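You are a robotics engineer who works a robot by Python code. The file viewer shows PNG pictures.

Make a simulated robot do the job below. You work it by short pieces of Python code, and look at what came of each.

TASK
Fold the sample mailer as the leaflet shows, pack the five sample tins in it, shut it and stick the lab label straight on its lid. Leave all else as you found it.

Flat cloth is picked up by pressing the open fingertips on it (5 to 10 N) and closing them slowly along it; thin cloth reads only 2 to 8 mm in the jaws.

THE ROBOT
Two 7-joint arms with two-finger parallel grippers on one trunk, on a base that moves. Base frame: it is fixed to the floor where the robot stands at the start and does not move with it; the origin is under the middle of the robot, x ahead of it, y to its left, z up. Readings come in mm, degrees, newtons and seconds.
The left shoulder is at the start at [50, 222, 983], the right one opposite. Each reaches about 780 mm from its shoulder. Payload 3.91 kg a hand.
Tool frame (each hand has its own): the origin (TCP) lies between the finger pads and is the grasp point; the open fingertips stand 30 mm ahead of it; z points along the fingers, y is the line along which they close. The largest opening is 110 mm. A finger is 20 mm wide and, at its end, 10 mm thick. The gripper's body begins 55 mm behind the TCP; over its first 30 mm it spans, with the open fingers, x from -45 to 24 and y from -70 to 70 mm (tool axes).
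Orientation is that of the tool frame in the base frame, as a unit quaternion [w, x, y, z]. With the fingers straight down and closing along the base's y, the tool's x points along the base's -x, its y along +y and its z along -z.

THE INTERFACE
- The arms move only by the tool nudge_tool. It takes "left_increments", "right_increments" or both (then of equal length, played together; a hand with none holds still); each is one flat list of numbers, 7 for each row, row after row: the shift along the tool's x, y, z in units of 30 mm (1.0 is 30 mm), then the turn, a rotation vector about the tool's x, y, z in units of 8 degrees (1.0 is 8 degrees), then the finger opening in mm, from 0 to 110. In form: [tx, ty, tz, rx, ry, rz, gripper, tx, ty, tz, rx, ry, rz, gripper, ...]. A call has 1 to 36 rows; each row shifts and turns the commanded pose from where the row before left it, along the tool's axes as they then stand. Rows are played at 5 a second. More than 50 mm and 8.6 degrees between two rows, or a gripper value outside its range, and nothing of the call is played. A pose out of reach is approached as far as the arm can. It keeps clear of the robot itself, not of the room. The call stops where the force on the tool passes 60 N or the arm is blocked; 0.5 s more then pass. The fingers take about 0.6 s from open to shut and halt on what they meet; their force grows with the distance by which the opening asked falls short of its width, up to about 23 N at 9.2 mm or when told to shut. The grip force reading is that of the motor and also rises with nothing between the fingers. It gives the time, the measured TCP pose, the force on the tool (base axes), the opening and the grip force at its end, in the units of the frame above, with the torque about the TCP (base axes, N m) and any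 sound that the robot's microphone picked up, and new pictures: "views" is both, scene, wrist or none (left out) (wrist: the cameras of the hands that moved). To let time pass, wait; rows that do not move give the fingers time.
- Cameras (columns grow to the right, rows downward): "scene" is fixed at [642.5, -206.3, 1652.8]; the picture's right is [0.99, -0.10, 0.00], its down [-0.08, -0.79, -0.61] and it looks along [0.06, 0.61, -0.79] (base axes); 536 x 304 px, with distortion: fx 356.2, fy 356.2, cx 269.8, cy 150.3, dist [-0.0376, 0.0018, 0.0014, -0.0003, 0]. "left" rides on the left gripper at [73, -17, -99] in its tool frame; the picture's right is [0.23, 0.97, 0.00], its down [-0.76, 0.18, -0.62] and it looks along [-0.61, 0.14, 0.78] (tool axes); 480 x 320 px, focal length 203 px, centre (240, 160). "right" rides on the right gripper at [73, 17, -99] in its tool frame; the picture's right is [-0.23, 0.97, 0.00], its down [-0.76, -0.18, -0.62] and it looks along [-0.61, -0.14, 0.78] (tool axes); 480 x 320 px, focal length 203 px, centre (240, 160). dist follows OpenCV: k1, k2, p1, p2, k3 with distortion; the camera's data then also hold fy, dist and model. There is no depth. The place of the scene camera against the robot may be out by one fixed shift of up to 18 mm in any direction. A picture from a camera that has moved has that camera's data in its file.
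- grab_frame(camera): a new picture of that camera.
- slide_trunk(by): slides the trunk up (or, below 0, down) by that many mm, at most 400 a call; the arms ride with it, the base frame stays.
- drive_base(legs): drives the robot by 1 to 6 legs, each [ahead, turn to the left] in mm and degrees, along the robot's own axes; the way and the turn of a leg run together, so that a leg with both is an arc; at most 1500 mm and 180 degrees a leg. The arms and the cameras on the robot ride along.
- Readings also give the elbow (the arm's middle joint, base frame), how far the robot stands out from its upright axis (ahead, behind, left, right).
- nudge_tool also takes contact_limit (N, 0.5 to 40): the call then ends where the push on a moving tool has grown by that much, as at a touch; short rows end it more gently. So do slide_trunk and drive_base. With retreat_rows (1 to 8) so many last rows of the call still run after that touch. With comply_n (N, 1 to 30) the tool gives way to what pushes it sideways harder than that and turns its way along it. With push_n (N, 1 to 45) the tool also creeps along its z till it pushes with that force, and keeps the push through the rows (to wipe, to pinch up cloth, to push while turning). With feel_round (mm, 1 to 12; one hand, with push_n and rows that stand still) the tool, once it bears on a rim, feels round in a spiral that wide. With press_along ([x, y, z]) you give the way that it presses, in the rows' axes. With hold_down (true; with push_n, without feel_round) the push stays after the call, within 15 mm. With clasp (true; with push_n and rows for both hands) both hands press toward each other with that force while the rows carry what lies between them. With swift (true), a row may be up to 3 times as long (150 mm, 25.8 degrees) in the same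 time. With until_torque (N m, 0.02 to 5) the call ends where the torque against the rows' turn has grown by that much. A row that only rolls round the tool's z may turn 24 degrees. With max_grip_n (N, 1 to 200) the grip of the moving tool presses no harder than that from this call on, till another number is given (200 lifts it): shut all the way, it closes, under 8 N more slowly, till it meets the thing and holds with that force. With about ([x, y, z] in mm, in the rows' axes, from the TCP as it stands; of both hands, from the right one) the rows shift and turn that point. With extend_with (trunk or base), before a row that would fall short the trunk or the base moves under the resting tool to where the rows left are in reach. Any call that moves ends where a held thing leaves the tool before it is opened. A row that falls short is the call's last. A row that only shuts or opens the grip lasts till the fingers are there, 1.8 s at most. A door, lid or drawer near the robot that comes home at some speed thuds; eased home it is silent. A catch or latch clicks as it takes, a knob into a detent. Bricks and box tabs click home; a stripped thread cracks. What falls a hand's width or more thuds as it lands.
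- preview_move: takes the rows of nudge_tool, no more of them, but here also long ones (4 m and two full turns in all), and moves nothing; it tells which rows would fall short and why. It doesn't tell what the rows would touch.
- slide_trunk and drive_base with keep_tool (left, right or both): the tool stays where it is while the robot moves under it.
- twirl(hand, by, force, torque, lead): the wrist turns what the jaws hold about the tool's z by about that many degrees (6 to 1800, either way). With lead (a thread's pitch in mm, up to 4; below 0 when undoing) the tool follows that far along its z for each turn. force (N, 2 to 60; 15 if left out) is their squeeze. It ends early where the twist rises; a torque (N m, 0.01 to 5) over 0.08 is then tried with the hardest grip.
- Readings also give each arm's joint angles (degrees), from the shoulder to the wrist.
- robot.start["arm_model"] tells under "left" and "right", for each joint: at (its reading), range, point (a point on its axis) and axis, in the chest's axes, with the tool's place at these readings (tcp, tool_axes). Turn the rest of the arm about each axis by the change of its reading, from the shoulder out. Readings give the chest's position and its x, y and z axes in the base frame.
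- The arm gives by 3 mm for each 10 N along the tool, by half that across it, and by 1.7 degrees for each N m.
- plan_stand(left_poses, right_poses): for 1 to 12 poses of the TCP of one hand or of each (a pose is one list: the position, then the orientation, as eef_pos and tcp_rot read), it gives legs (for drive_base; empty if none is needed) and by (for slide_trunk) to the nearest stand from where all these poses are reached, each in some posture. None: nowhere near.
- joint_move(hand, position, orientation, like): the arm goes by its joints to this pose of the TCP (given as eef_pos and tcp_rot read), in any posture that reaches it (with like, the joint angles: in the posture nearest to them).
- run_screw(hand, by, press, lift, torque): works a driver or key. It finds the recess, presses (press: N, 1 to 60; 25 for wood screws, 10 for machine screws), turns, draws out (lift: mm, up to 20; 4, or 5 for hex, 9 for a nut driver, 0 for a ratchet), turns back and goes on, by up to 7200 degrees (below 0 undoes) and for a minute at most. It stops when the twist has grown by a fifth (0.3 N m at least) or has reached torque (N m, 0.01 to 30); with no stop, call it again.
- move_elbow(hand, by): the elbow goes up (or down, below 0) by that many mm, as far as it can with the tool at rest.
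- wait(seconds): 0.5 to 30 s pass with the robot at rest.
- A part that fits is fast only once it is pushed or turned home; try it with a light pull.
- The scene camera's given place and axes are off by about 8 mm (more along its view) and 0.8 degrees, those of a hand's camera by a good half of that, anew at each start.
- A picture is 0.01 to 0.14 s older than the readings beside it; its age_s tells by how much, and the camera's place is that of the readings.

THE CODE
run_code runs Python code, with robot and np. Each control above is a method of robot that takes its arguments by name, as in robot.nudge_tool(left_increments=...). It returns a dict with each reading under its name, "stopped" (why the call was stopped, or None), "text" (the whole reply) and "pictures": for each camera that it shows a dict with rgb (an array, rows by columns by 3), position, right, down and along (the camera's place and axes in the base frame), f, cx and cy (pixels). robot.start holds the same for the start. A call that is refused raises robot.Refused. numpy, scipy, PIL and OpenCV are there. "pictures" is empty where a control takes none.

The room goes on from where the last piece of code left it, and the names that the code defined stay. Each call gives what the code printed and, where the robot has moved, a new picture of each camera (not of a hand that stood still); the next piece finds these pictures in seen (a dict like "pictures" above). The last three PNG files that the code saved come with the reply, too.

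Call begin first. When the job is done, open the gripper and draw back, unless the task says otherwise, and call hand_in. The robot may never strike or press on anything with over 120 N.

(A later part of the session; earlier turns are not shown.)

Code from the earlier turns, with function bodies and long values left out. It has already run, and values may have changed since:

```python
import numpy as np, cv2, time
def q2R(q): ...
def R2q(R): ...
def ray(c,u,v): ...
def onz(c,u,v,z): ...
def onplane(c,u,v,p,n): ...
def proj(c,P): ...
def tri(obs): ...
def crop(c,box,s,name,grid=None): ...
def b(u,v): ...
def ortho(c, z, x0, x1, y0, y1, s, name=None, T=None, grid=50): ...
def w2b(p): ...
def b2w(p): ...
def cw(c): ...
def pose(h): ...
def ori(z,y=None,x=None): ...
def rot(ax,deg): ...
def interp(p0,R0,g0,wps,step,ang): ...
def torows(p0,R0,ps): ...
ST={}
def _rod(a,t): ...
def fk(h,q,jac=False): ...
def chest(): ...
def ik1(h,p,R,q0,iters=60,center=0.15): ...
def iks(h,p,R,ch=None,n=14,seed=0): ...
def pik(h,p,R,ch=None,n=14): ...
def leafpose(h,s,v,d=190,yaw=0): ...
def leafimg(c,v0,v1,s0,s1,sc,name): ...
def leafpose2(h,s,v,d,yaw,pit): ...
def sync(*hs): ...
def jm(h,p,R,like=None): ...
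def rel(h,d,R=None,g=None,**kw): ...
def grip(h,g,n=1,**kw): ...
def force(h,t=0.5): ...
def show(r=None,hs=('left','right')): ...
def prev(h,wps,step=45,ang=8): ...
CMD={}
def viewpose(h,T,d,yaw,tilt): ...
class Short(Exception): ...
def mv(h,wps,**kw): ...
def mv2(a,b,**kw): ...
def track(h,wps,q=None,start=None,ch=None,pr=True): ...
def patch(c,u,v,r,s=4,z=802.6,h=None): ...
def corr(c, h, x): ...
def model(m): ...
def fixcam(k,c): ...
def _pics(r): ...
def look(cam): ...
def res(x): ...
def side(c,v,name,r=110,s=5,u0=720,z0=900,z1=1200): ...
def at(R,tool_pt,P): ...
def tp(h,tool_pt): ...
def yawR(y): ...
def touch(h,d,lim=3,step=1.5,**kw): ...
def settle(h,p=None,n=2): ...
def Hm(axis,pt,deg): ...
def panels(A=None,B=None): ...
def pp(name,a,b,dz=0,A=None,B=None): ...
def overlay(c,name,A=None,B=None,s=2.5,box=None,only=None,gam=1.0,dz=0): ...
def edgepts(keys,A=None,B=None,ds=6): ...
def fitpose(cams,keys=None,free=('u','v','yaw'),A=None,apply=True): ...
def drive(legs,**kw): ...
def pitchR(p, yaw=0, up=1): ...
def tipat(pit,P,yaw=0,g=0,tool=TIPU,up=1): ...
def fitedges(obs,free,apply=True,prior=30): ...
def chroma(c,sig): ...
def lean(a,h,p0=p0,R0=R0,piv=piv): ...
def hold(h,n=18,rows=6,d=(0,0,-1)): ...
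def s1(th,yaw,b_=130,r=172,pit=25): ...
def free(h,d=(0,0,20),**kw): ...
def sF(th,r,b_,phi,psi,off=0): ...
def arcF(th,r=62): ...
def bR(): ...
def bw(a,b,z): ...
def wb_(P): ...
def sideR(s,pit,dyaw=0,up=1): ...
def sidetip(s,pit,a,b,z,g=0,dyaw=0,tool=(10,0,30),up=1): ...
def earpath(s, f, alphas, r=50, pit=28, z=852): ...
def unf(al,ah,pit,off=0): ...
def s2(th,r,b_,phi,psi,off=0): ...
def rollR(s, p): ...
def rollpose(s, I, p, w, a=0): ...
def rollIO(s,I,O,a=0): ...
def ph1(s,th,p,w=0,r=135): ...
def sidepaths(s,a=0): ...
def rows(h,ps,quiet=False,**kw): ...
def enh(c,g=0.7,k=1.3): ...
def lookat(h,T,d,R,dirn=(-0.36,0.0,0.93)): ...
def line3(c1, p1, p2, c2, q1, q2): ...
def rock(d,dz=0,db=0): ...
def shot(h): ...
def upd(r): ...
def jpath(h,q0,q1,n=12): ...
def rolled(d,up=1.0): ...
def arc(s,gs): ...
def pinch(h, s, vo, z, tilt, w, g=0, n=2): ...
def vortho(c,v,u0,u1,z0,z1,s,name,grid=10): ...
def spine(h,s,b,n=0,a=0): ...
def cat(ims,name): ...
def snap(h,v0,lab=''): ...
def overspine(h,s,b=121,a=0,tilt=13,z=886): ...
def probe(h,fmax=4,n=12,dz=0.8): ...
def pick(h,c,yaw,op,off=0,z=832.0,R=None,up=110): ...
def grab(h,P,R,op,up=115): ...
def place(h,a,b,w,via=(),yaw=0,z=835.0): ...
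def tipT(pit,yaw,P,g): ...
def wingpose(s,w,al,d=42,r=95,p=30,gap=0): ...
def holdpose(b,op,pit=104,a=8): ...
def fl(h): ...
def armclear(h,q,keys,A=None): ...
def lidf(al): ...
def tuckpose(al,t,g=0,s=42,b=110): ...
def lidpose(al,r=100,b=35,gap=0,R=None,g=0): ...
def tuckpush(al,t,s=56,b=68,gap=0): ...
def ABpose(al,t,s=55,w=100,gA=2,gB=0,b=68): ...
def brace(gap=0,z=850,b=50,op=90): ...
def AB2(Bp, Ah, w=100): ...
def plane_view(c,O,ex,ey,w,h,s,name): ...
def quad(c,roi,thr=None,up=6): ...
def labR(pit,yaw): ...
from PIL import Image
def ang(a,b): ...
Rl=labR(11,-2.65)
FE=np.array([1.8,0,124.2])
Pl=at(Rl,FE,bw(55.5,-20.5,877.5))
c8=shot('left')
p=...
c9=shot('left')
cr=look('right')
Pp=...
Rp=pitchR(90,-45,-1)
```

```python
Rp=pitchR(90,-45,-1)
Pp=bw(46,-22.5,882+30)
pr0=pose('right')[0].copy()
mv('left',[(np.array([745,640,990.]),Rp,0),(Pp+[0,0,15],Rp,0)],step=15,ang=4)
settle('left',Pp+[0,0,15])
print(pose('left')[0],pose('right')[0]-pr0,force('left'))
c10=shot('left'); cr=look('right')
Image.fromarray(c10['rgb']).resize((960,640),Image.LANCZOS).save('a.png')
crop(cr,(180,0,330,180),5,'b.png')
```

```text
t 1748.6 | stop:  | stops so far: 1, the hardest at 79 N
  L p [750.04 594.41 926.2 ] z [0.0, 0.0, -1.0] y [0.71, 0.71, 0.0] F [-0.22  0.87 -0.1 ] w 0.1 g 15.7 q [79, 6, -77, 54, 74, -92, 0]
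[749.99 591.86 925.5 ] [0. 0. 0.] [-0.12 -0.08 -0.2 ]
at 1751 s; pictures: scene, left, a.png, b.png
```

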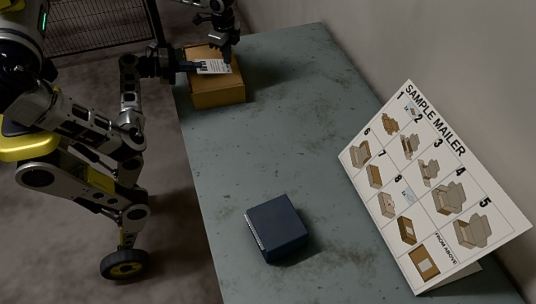

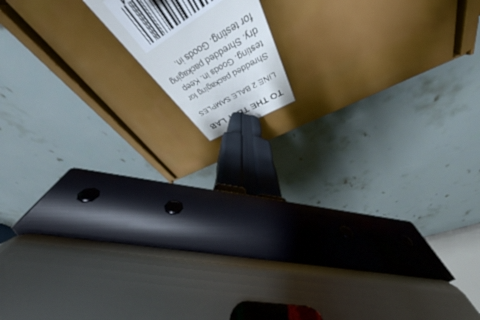

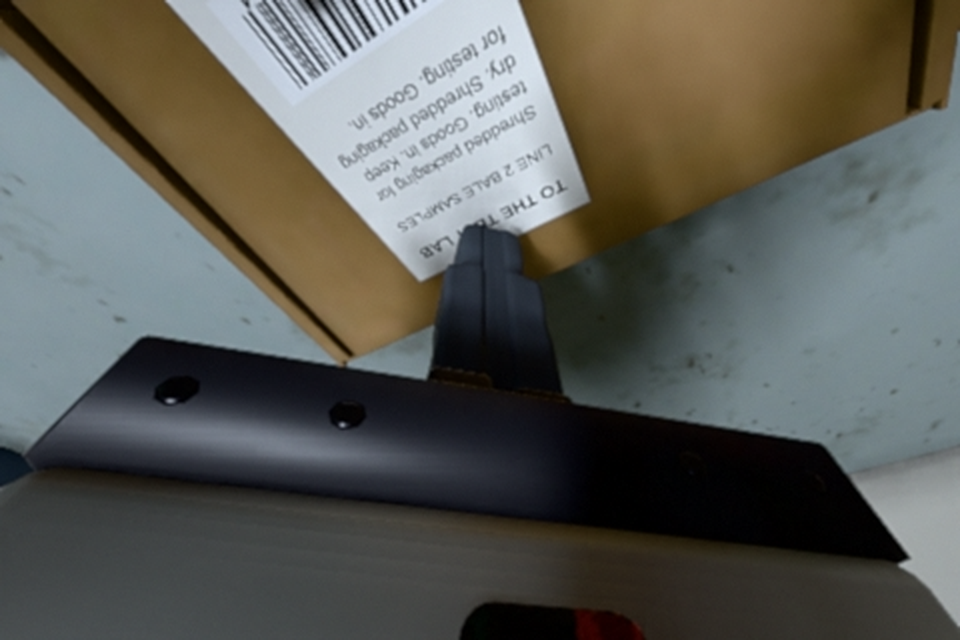

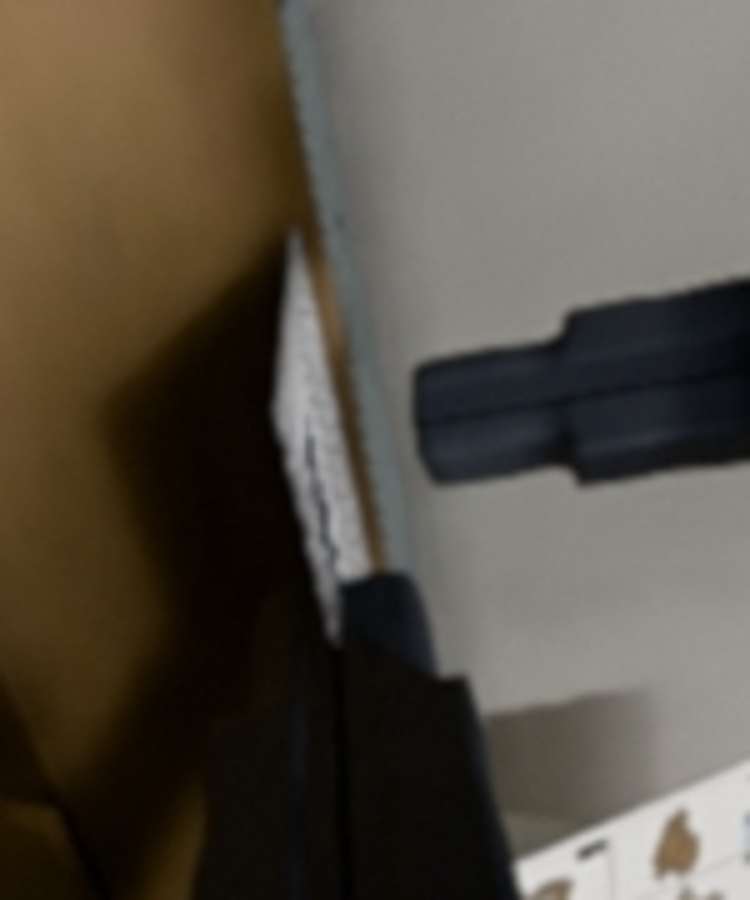

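```python
r=touch('left',[0,0,-17],lim=1.5,step=1.0)
print(pose('left')[0],force('left'),force('right'))
c11=shot('left'); cr=look('right')
ortho(c11,877,640,820,480,760,3.5,'a.png')
crop(cr,(180,0,330,180),5,'b.png')
```

```text
t 1754.8 | stop: stopped in row 17 (left hand): the force on the tool changed by as much as was asked; the commanded pose now l | stops so far: 1, the hardest at 79 N
  L p [751.75 591.47 912.6 ] z [0.0, 0.0, -1.0] y [0.71, 0.71, 0.0] F [-0.52 -0.5   0.8 ] w 0.1 g 16.2 q [78, 5, -77, 52, 73, -91, 0]
[751.75 591.47 912.6 ] [-0.14  0.75 -0.2 ] [0.55 0.19 0.8 ]
at 1756 s; pictures: scene, left, a.png, b.png
```

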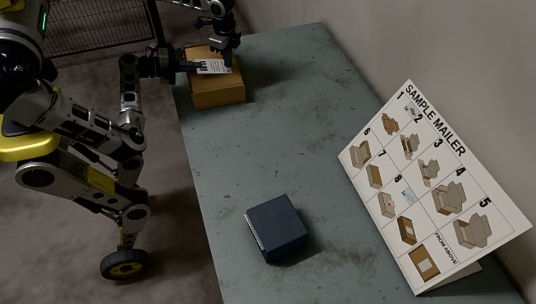

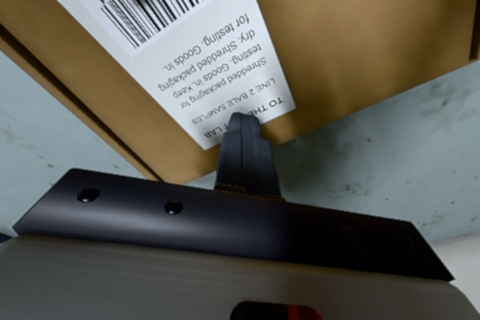

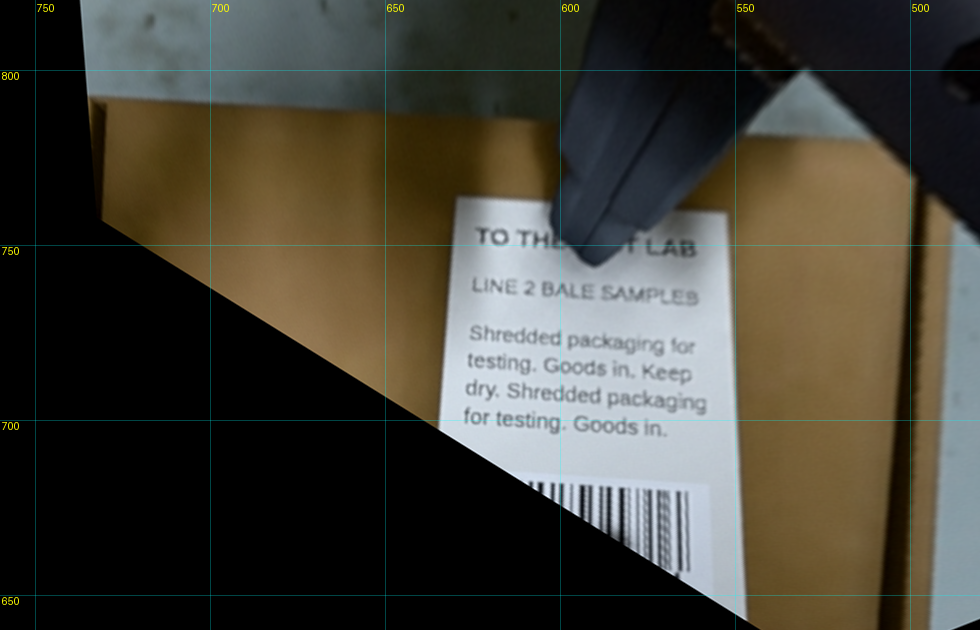

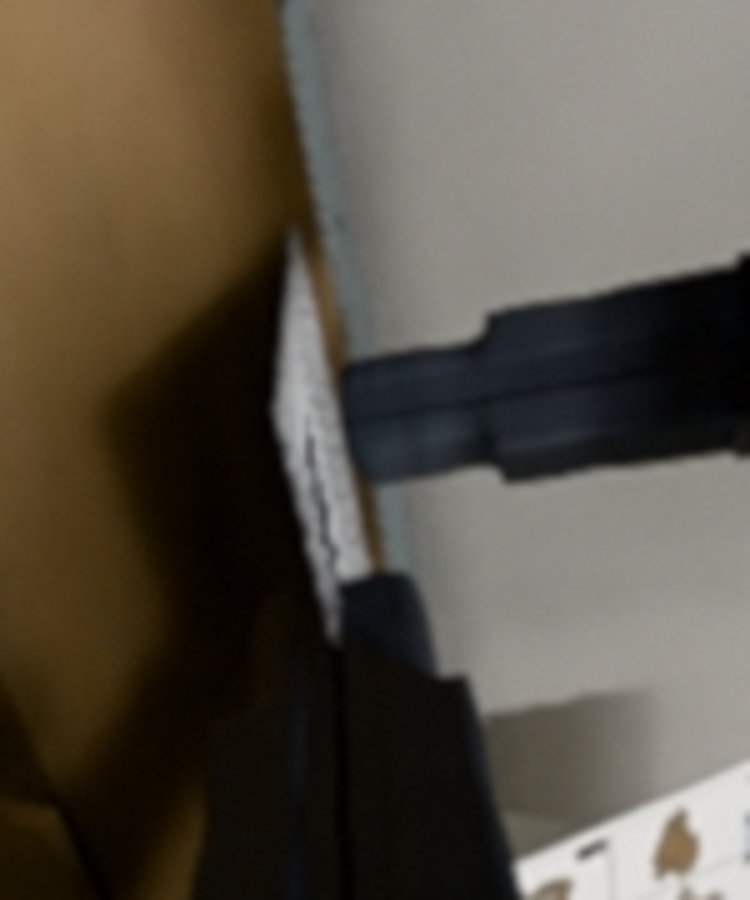

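```python
r=hold('left',n=3,rows=8)
print(pose('left')[0],force('left'),force('right'))
c11=shot('left'); cr=look('right')
ortho(c11,877,640,820,480,760,3.5,'a.png')
crop(cr,(180,0,330,180),5,'b.png')
```

```text
t 1758.2 | stop:  | stops so far: 1, the hardest at 79 N
  L p [751.77 592.49 911.1 ] z [0.0, 0.0, -1.0] y [0.71, 0.71, 0.0] F [-1.82  0.09  3.8 ] w 0.1 g 16.0 q [77, 5, -77, 51, 73, -91, -1]
[751.77 592.49 911.1 ] [0.17 1.7  4.3 ] [-0.54 -0.6  -0.9 ]
at 1760 s; pictures: scene, a.png, b.png
```

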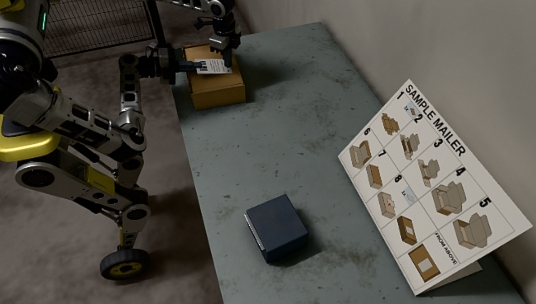

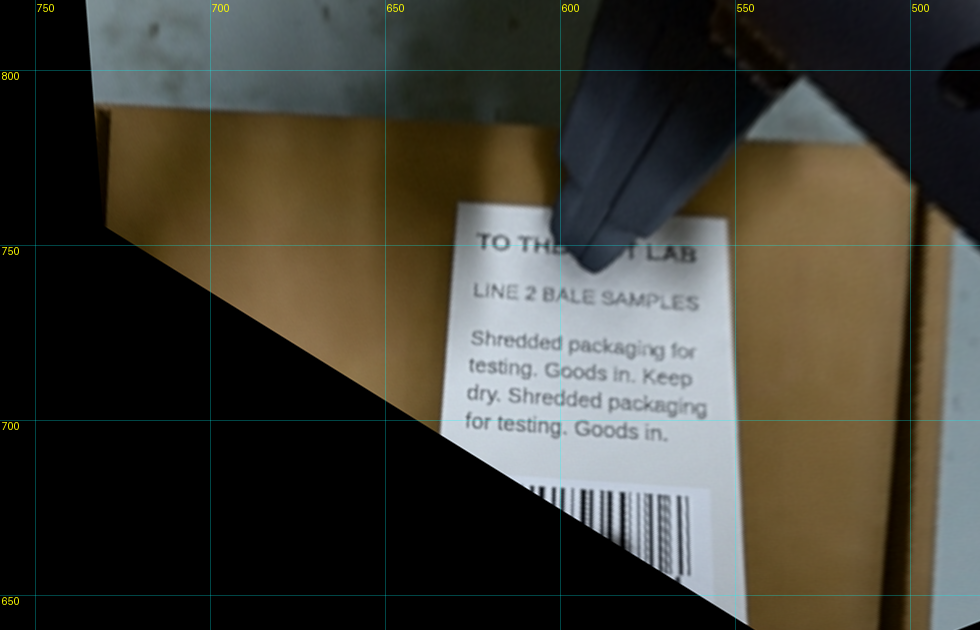

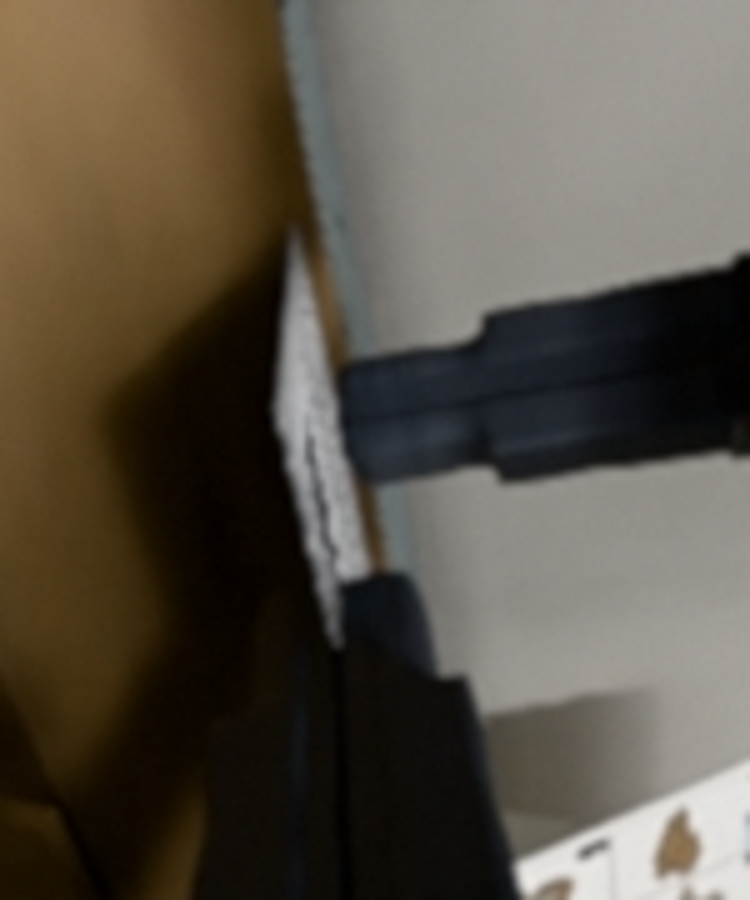

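```python
grip('right',8,n=3)
print(pose('left')[0],force('left'),force('right'))
zt=pose('right')[1][:,2]
p0=CMD['right'][0].copy()
mv('right',[(p0-zt*10,Rl,8)],step=1.5)
c12=shot('left'); cr=look('right')
print(pose('left')[0],force('left'),force('right'))
ortho(c12,877,640,820,480,760,3.5,'a.png')
crop(cr,(180,0,330,180),5,'b.png')
```

```text
t 1760.7 | stop:  | stops so far: 1, the hardest at 79 N
  R p [636.25 599.36 900.7 ] z [0.98, -0.05, -0.19] y [0.19, -0.01, 0.98] F [-0.38  0.6  -1.1 ] w 8.2 g 0.5 q [34, 4, -81, 97, 136, 89, -8]
[751.56 592.95 909.3 ] [-0.31 -0.03  3.  ] [-0.61  0.03 -0.5 ]
t 1763.5 | stop:  | stops so far: 1, the hardest at 79 N
  R p [626.97 599.55 903.4 ] z [0.98, -0.05, -0.19] y [0.19, -0.01, 0.98] F [-0.36  0.69 -0.9 ] w 8.2 g 0.0 q [33, 4, -82, 99, 135, 90, -8]
[751.56 592.95 909.4 ] [-0.11 -0.49  3.3 ] [-0.81 -0.44  0.  ]
at 1765 s; pictures: scene, right, a.png, b.png
```

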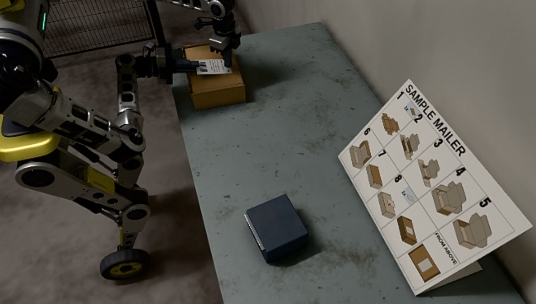

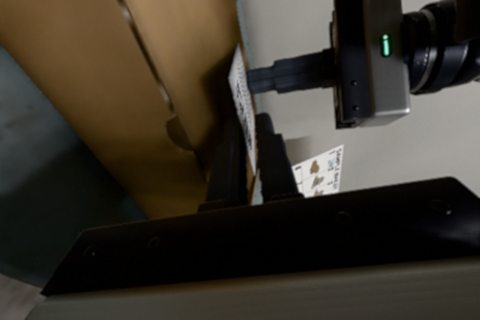

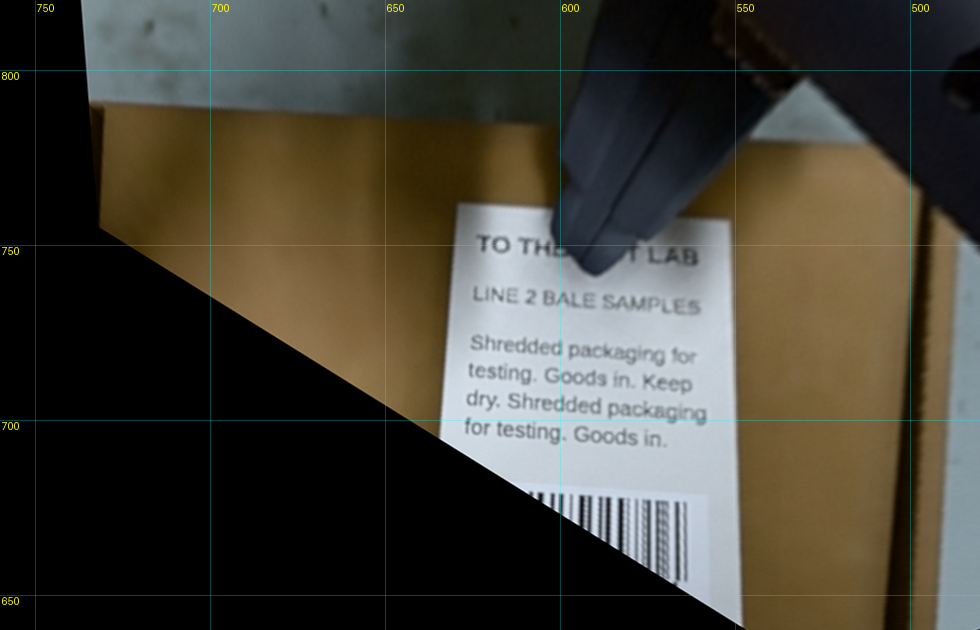

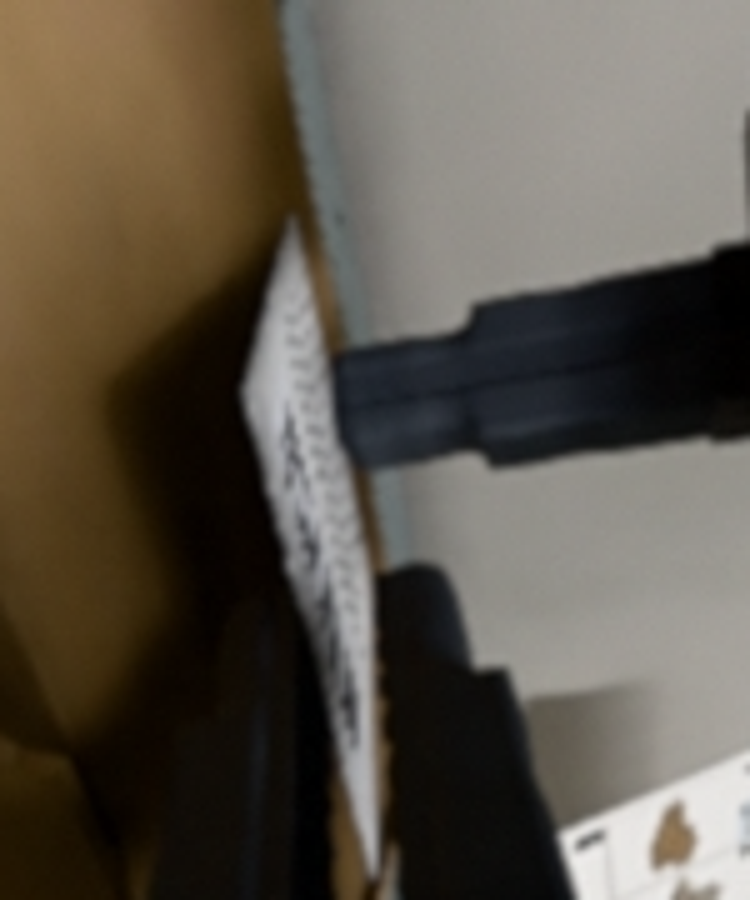

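```python
mv('right',[(p0-zt*24,Rl,8)],step=1.5)
upd(robot.wait(seconds=1.0))
print(pose('left')[0],force('left'),force('right'))
mv('right',[(p0-zt*45+[0,0,15],Rl,8)],step=5)
c13=shot('left'); cr=look('right')
print(pose('left')[0],force('left'),force('right'))
ortho(c13,876,640,820,480,760,3.5,'a.png')
Image.fromarray(cr['rgb']).resize((1440,960),Image.LANCZOS).save('b.png')
```

```text
t 1767.2 | stop:  | stops so far: 1, the hardest at 79 N
  R p [611.45 601.12 906.1 ] z [0.98, -0.05, -0.19] y [0.19, -0.01, 0.98] F [0.  0.  0.6] w 8.1 g 0.1 q [32, 4, -82, 101, 134, 92, -9]
[751.85 592.88 907.4 ] [-0.35  0.28  2.3 ] [-0.04 -0.2  -0.3 ]
t 1770.9 | stop:  | stops so far: 1, the hardest at 79 N
  R p [590.66 601.6  925.5 ] z [0.98, -0.05, -0.19] y [0.19, -0.01, 0.98] F [-0.72  0.46 -0.2 ] w 8.1 g 0.0 q [32, 4, -84, 106, 133, 97, -12]
[751.85 592.88 907.4 ] [-0.12  0.85  3.7 ] [-0.37  0.18 -0.7 ]
at 1772 s; pictures: scene, right, a.png, b.png
```

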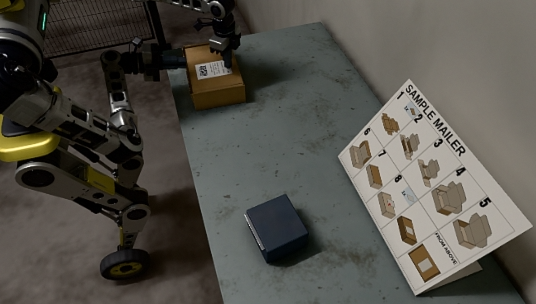

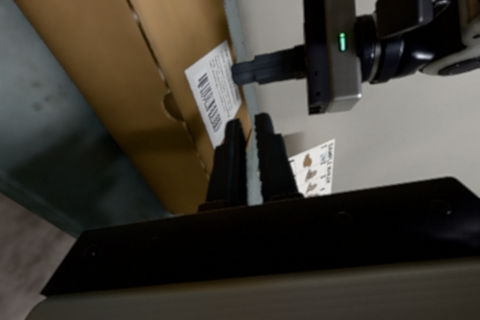

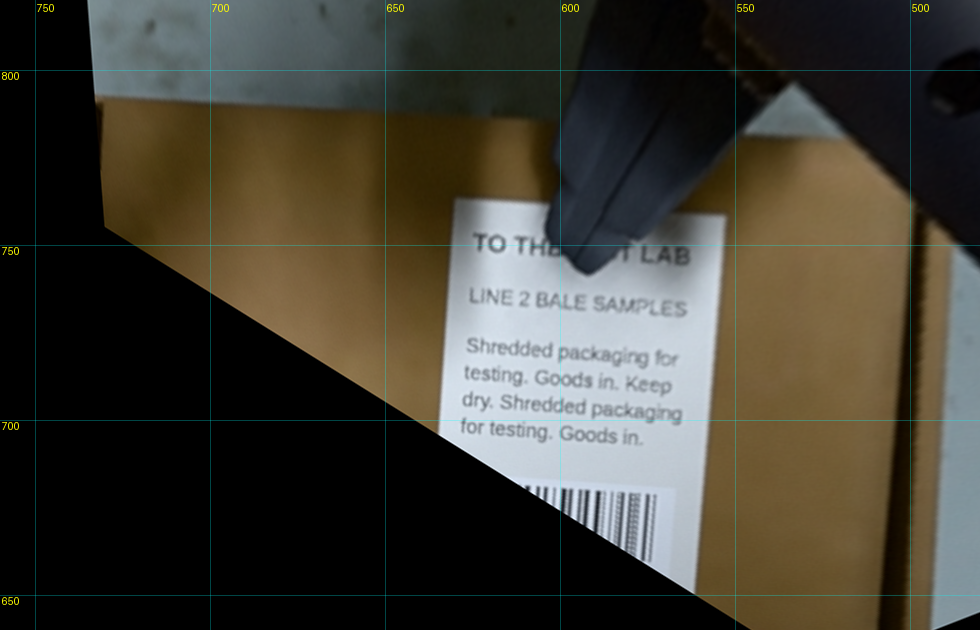

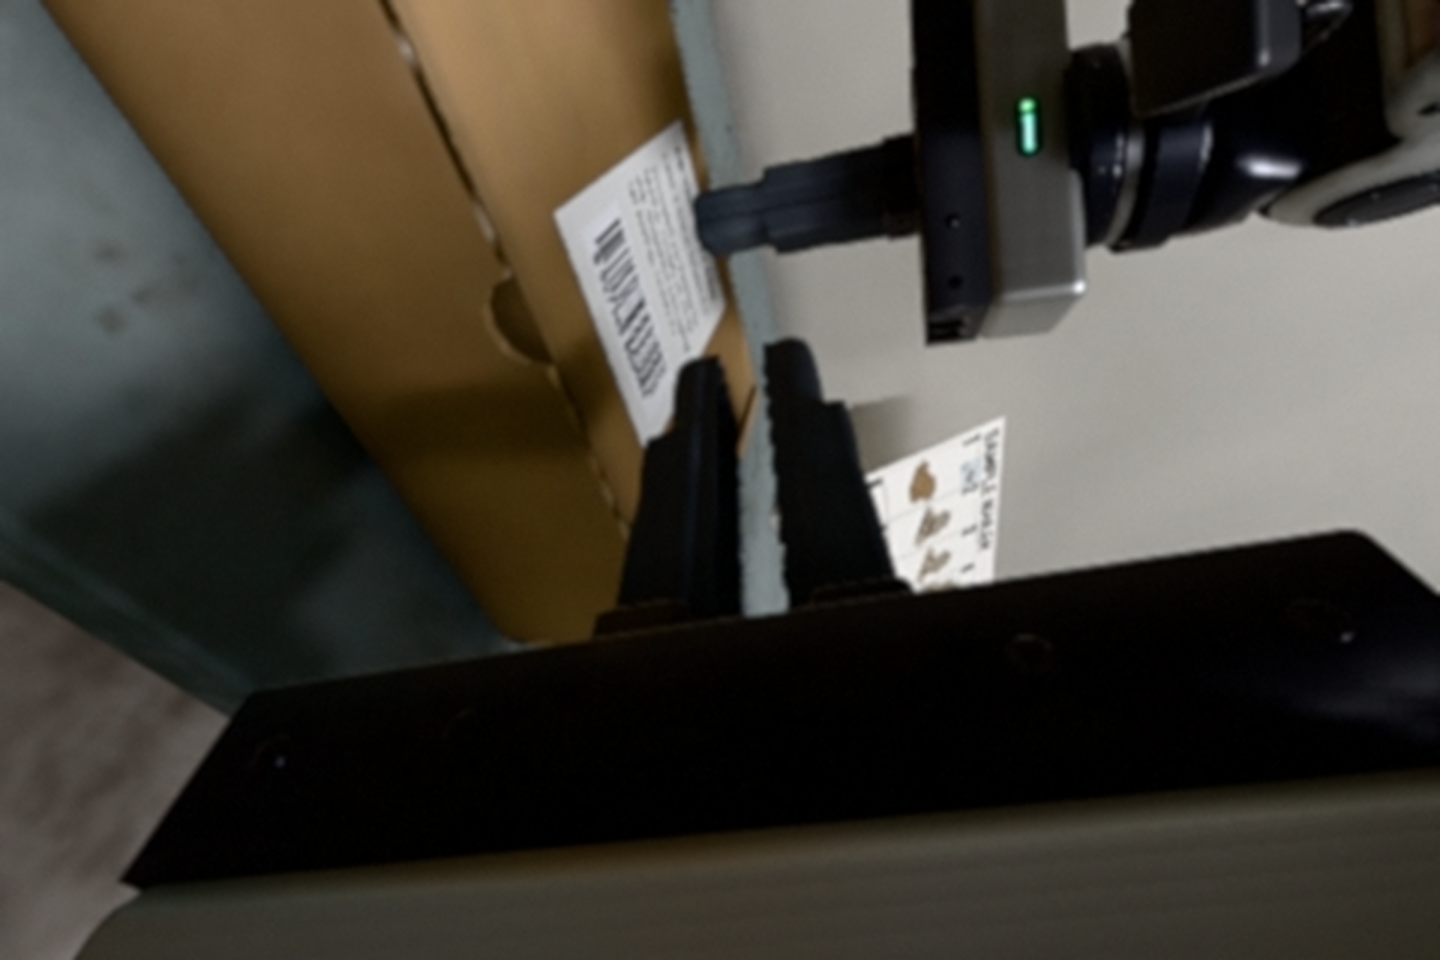

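```python
pR=CMD['right'][0].copy()
w=[(pR+[-30,-25,10],labR(14,3),8)]
print(prev('right',w))
mv('right',w,step=10)
r=hold('left',n=9,rows=8)
print(pose('left')[0],force('left'))
upd(robot.wait(seconds=1.0))
free('left',(0,0,12))
print(pose('left')[0],force('left'))
c14=shot('left'); cr=look('right')
ortho(c14,876,640,820,480,760,3.5,'a.png')
Image.fromarray(cr['rgb']).resize((1440,960),Image.LANCZOS).save('b.png')
```

```text
every row is in reach
t 1773.8 | stop:  | stops so far: 1, the hardest at 79 N
  R p [562.27 577.23 936.8 ] z [0.97, 0.04, -0.24] y [0.24, 0.01, 0.97] F [-0.58 -0.79 -0.2 ] w 8.1 g 0.0 q [30, 11, -85, 119, 135, 97, -17]
t 1775.5 | stop:  | stops so far: 1, the hardest at 79 N
  L p [751.75 592.9  907.1 ] z [0.01, -0.0, -1.0] y [0.71, 0.71, 0.0] F [-1.34  0.91  9.5 ] w 0.1 g 16.2 q [77, 5, -77, 51, 73, -90, -1]
[751.75 592.9  907.1 ] [-0.48  0.62  9.6 ]
[750.55 593.48 914.  ] [ 0.18  1.29 -0.8 ]
at 1779 s; pictures: scene, right, left, a.png, b.png
```

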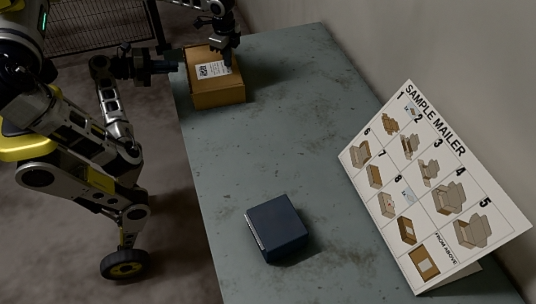

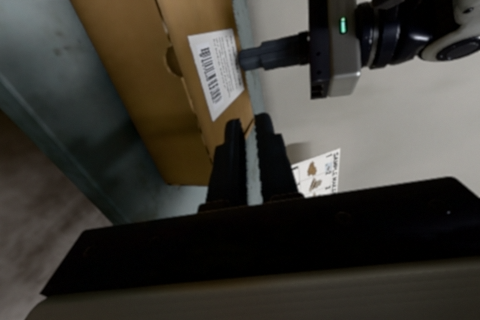

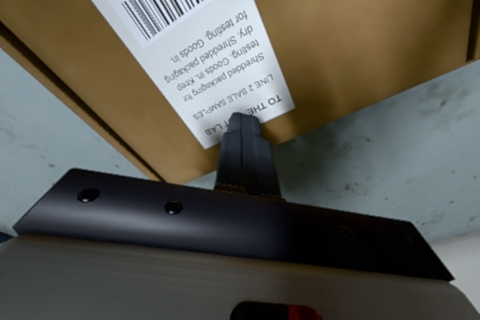

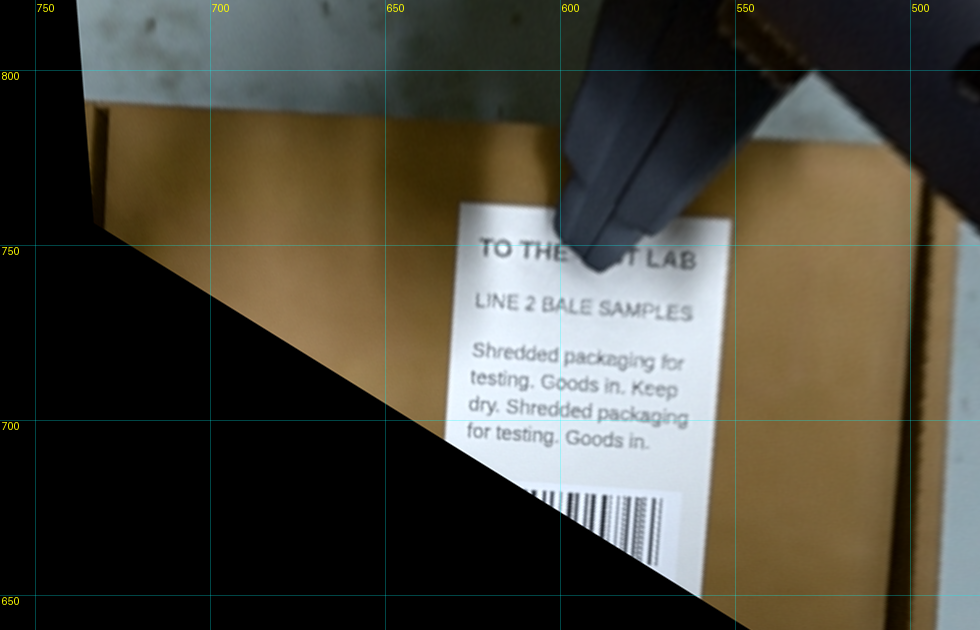

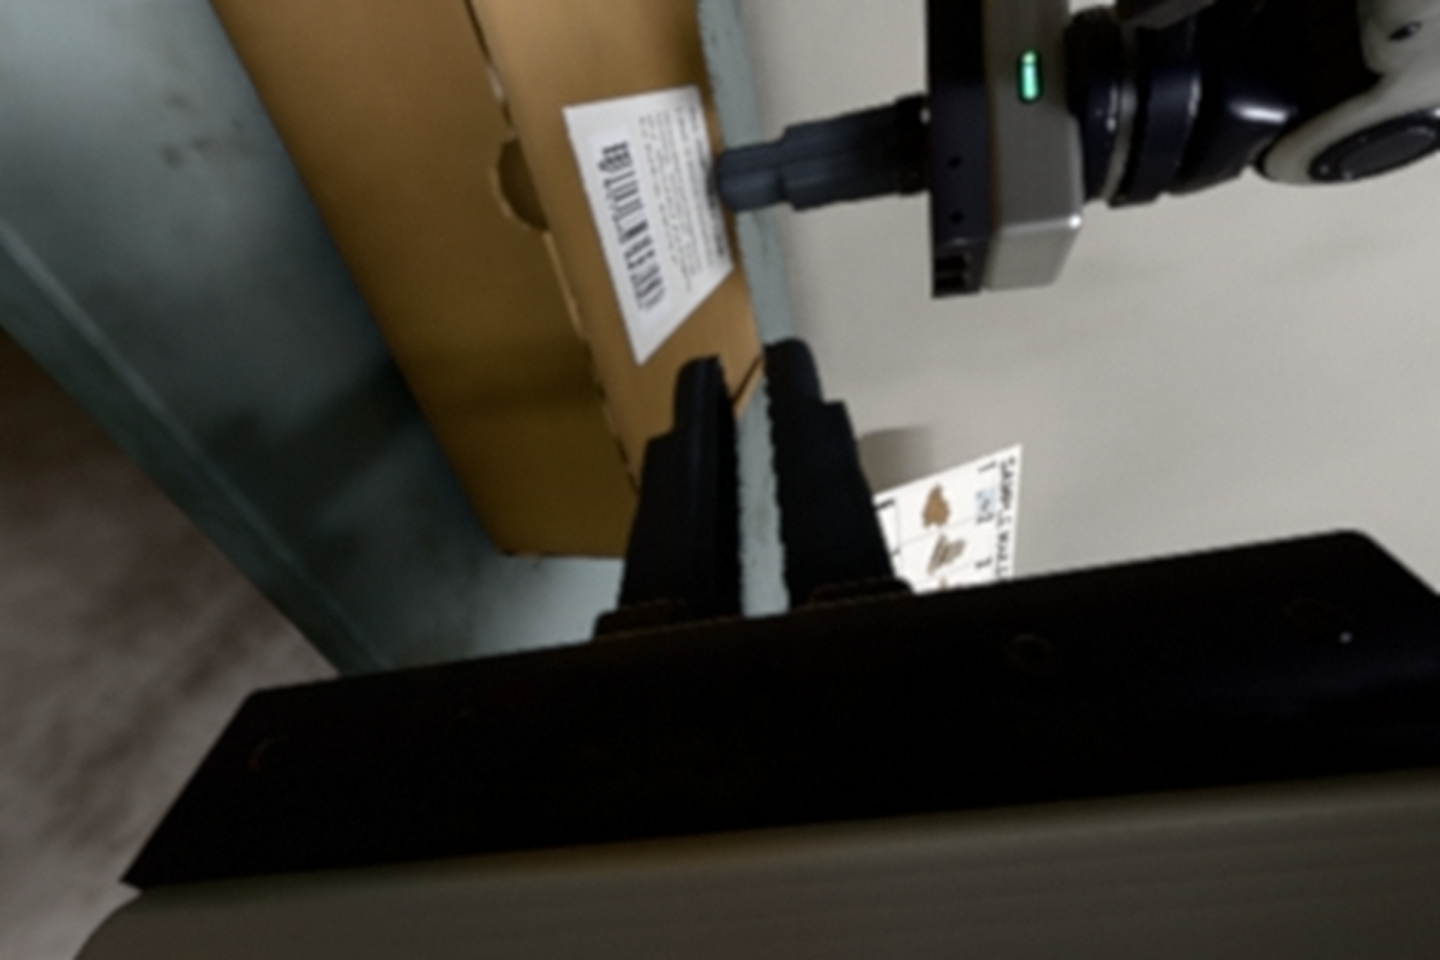

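```python
def lidz(a): return 877.1+(a-47)*(877.1-873.5)/94
def press(a,b,n=8):
    P=bw(a,b,lidz(a)+30)
    p=CMD['left'][0].copy()
    mv('left',[(np.array([p[0],p[1],max(p[2],917)]),Rp,0),(np.array([P[0],P[1],917]),Rp,0),(P+[0,0,3],Rp,0)],step=12,quiet=True)
    import io,contextlib
    buf=io.StringIO()
    with contextlib.redirect_stdout(buf):
        hold('left',n=n,rows=9)
    for l in buf.getvalue().splitlines():
        if '!!' in l: print(l)
    F=force('left',0.8); q=pose('left')[0]
    print(a,b,wb_(q)-[0,0,30],F)
    free('left',(0,0,14))
press(0,-22.3)
press(-44,-22.3)
cr=look('right')
Image.fromarray(cr['rgb']).resize((1440,960),Image.LANCZOS).save('b.png')
```

```text
0 -22.3 [ -0.3  -21.87 876.8 ] [-1.05  1.77  7.5 ]
-44 -22.3 [-45.5  -22.69 874.6 ] [-1.53  1.87  7.  ]
at 1789 s; pictures: scene, left, b.png
```

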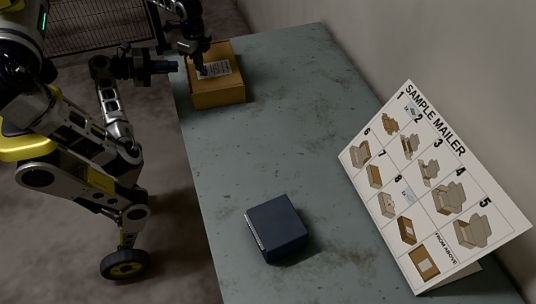

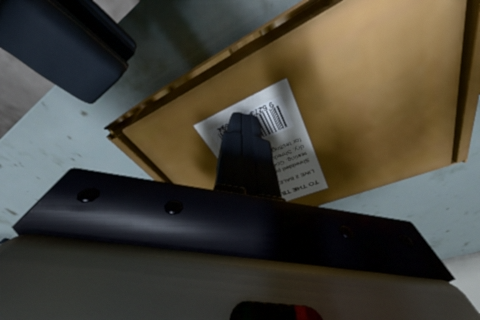

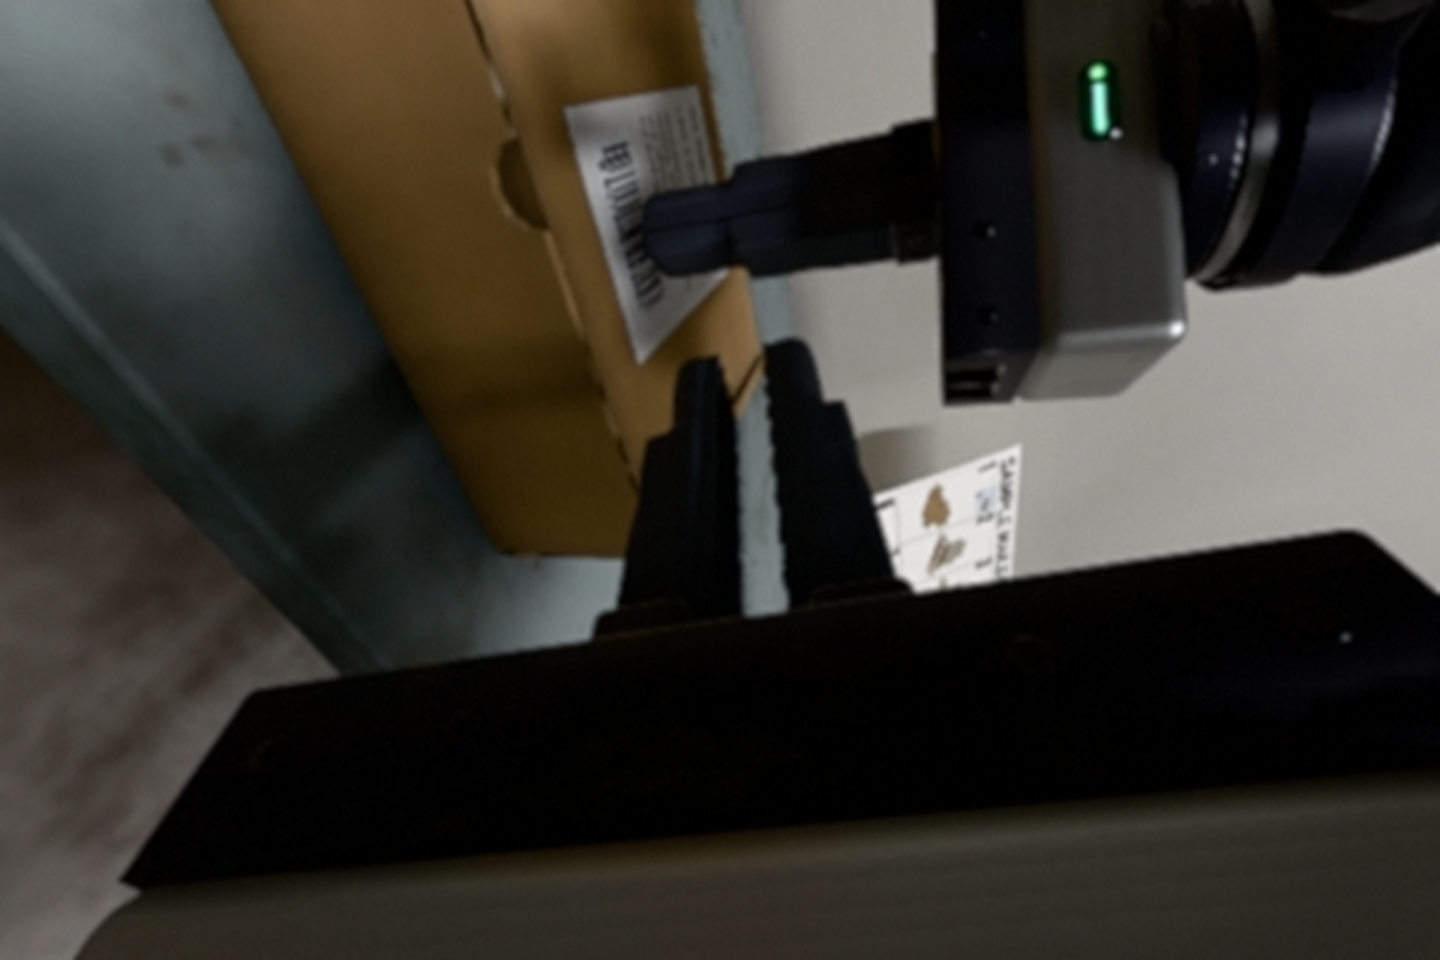

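```python
for a,b in [(-45,-49),(-22,-49),(0,-49),(22,-49),(45,-49),(22,-22.3),(45,4),(22,4),(0,4),(-22,4),(-45,4),(-22,-22.3)]:
    press(a,b,n=9)
cr=look('right')
Image.fromarray(cr['rgb']).resize((1440,960),Image.LANCZOS).save('b.png')
```

```text
-45 -49 [-43.55 -49.54 876.1 ] [-1.27  2.12  9.3 ]
-22 -49 [-21.4  -47.24 875.4 ] [-1.1  2.9  9.5]
0 -49 [  1.08 -51.06 876.  ] [-1.59  1.17  9.7 ]
22 -49 [ 21.79 -47.   877.3 ] [-1.47  1.24 10.1 ]
45 -49 [ 45.21 -48.14 878.  ] [-1.17  1.18  8.3 ]
22 -22.3 [ 23.78 -22.71 876.4 ] [-2.11  1.59  9.2 ]
45 4 [ 46.75   3.57 876.6 ] [-2.13  1.49  9.6 ]
22 4 [ 18.     3.04 876.2 ] [-0.75  1.7   8.5 ]
0 4 [ -0.49   3.99 875.5 ] [-2.11  1.59  8.9 ]
-22 4 [-22.29   4.46 876.1 ] [-2.12  1.08 10.1 ]
-45 4 [-45.53   0.41 875.1 ] [-1.5   1.56  8.8 ]
-22 -22.3 [-25.71 -22.44 875.2 ] [-1.7  1.6  8.8]
at 1846 s; pictures: scene, left, b.png
```

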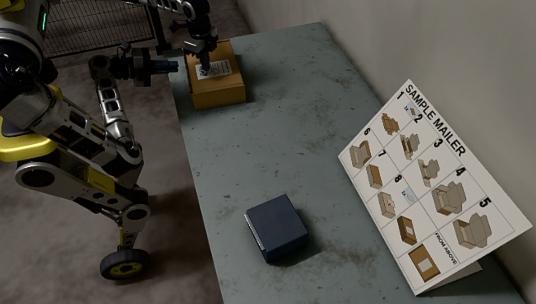

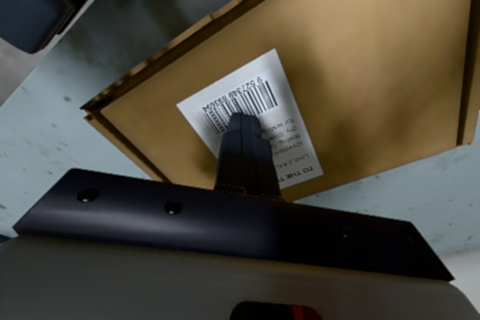

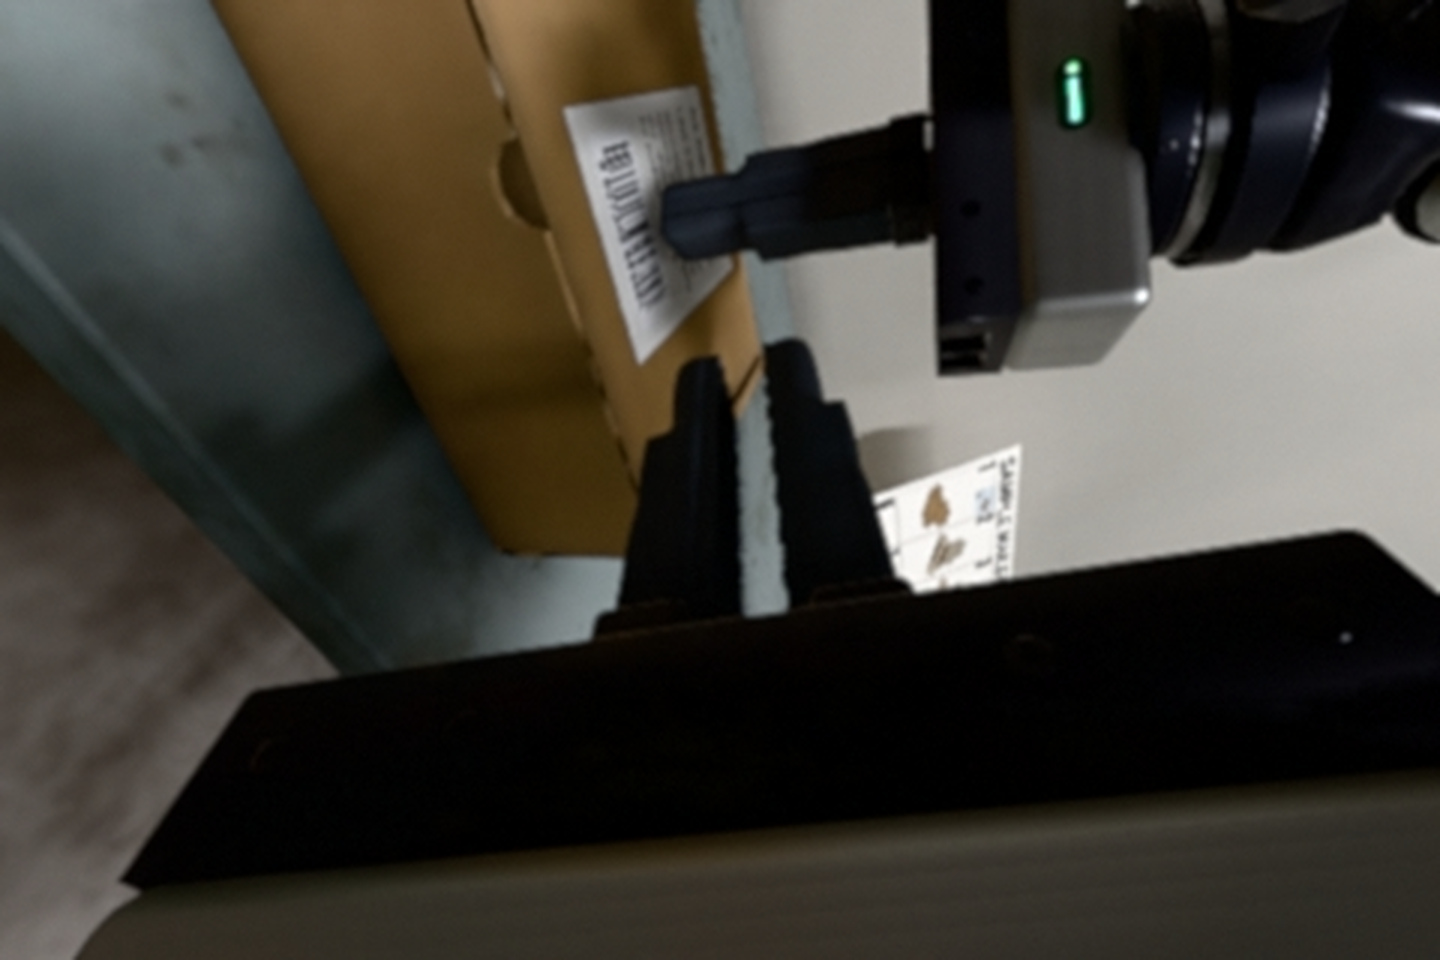

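```python
p=CMD['left'][0].copy()
w=[(p+[0,0,50],Rp,0),(np.array([775,615,1000.]),pitchR(88,-15,-1),0)]
print(prev('left',w))
mv('left',w,step=20,ang=5)
c15=shot('left')
ortho(c15,876,590,820,470,770,4,'a.png')
Image.fromarray(c15['rgb']).resize((1440,960),Image.LANCZOS).save('b.png')
```

```text
every row is in reach
t 1848.6 | stop:  | stops so far: 1, the hardest at 79 N
  L p [776.76 615.36 999.5 ] z [0.03, -0.01, -1.0] y [0.26, 0.97, 0.0] F [-0.05 -0.71  0.6 ] w 0.1 g 16.1 q [84, 5, -66, 47, 68, -100, 23]
at 1849 s; pictures: scene, left, a.png, b.png
```

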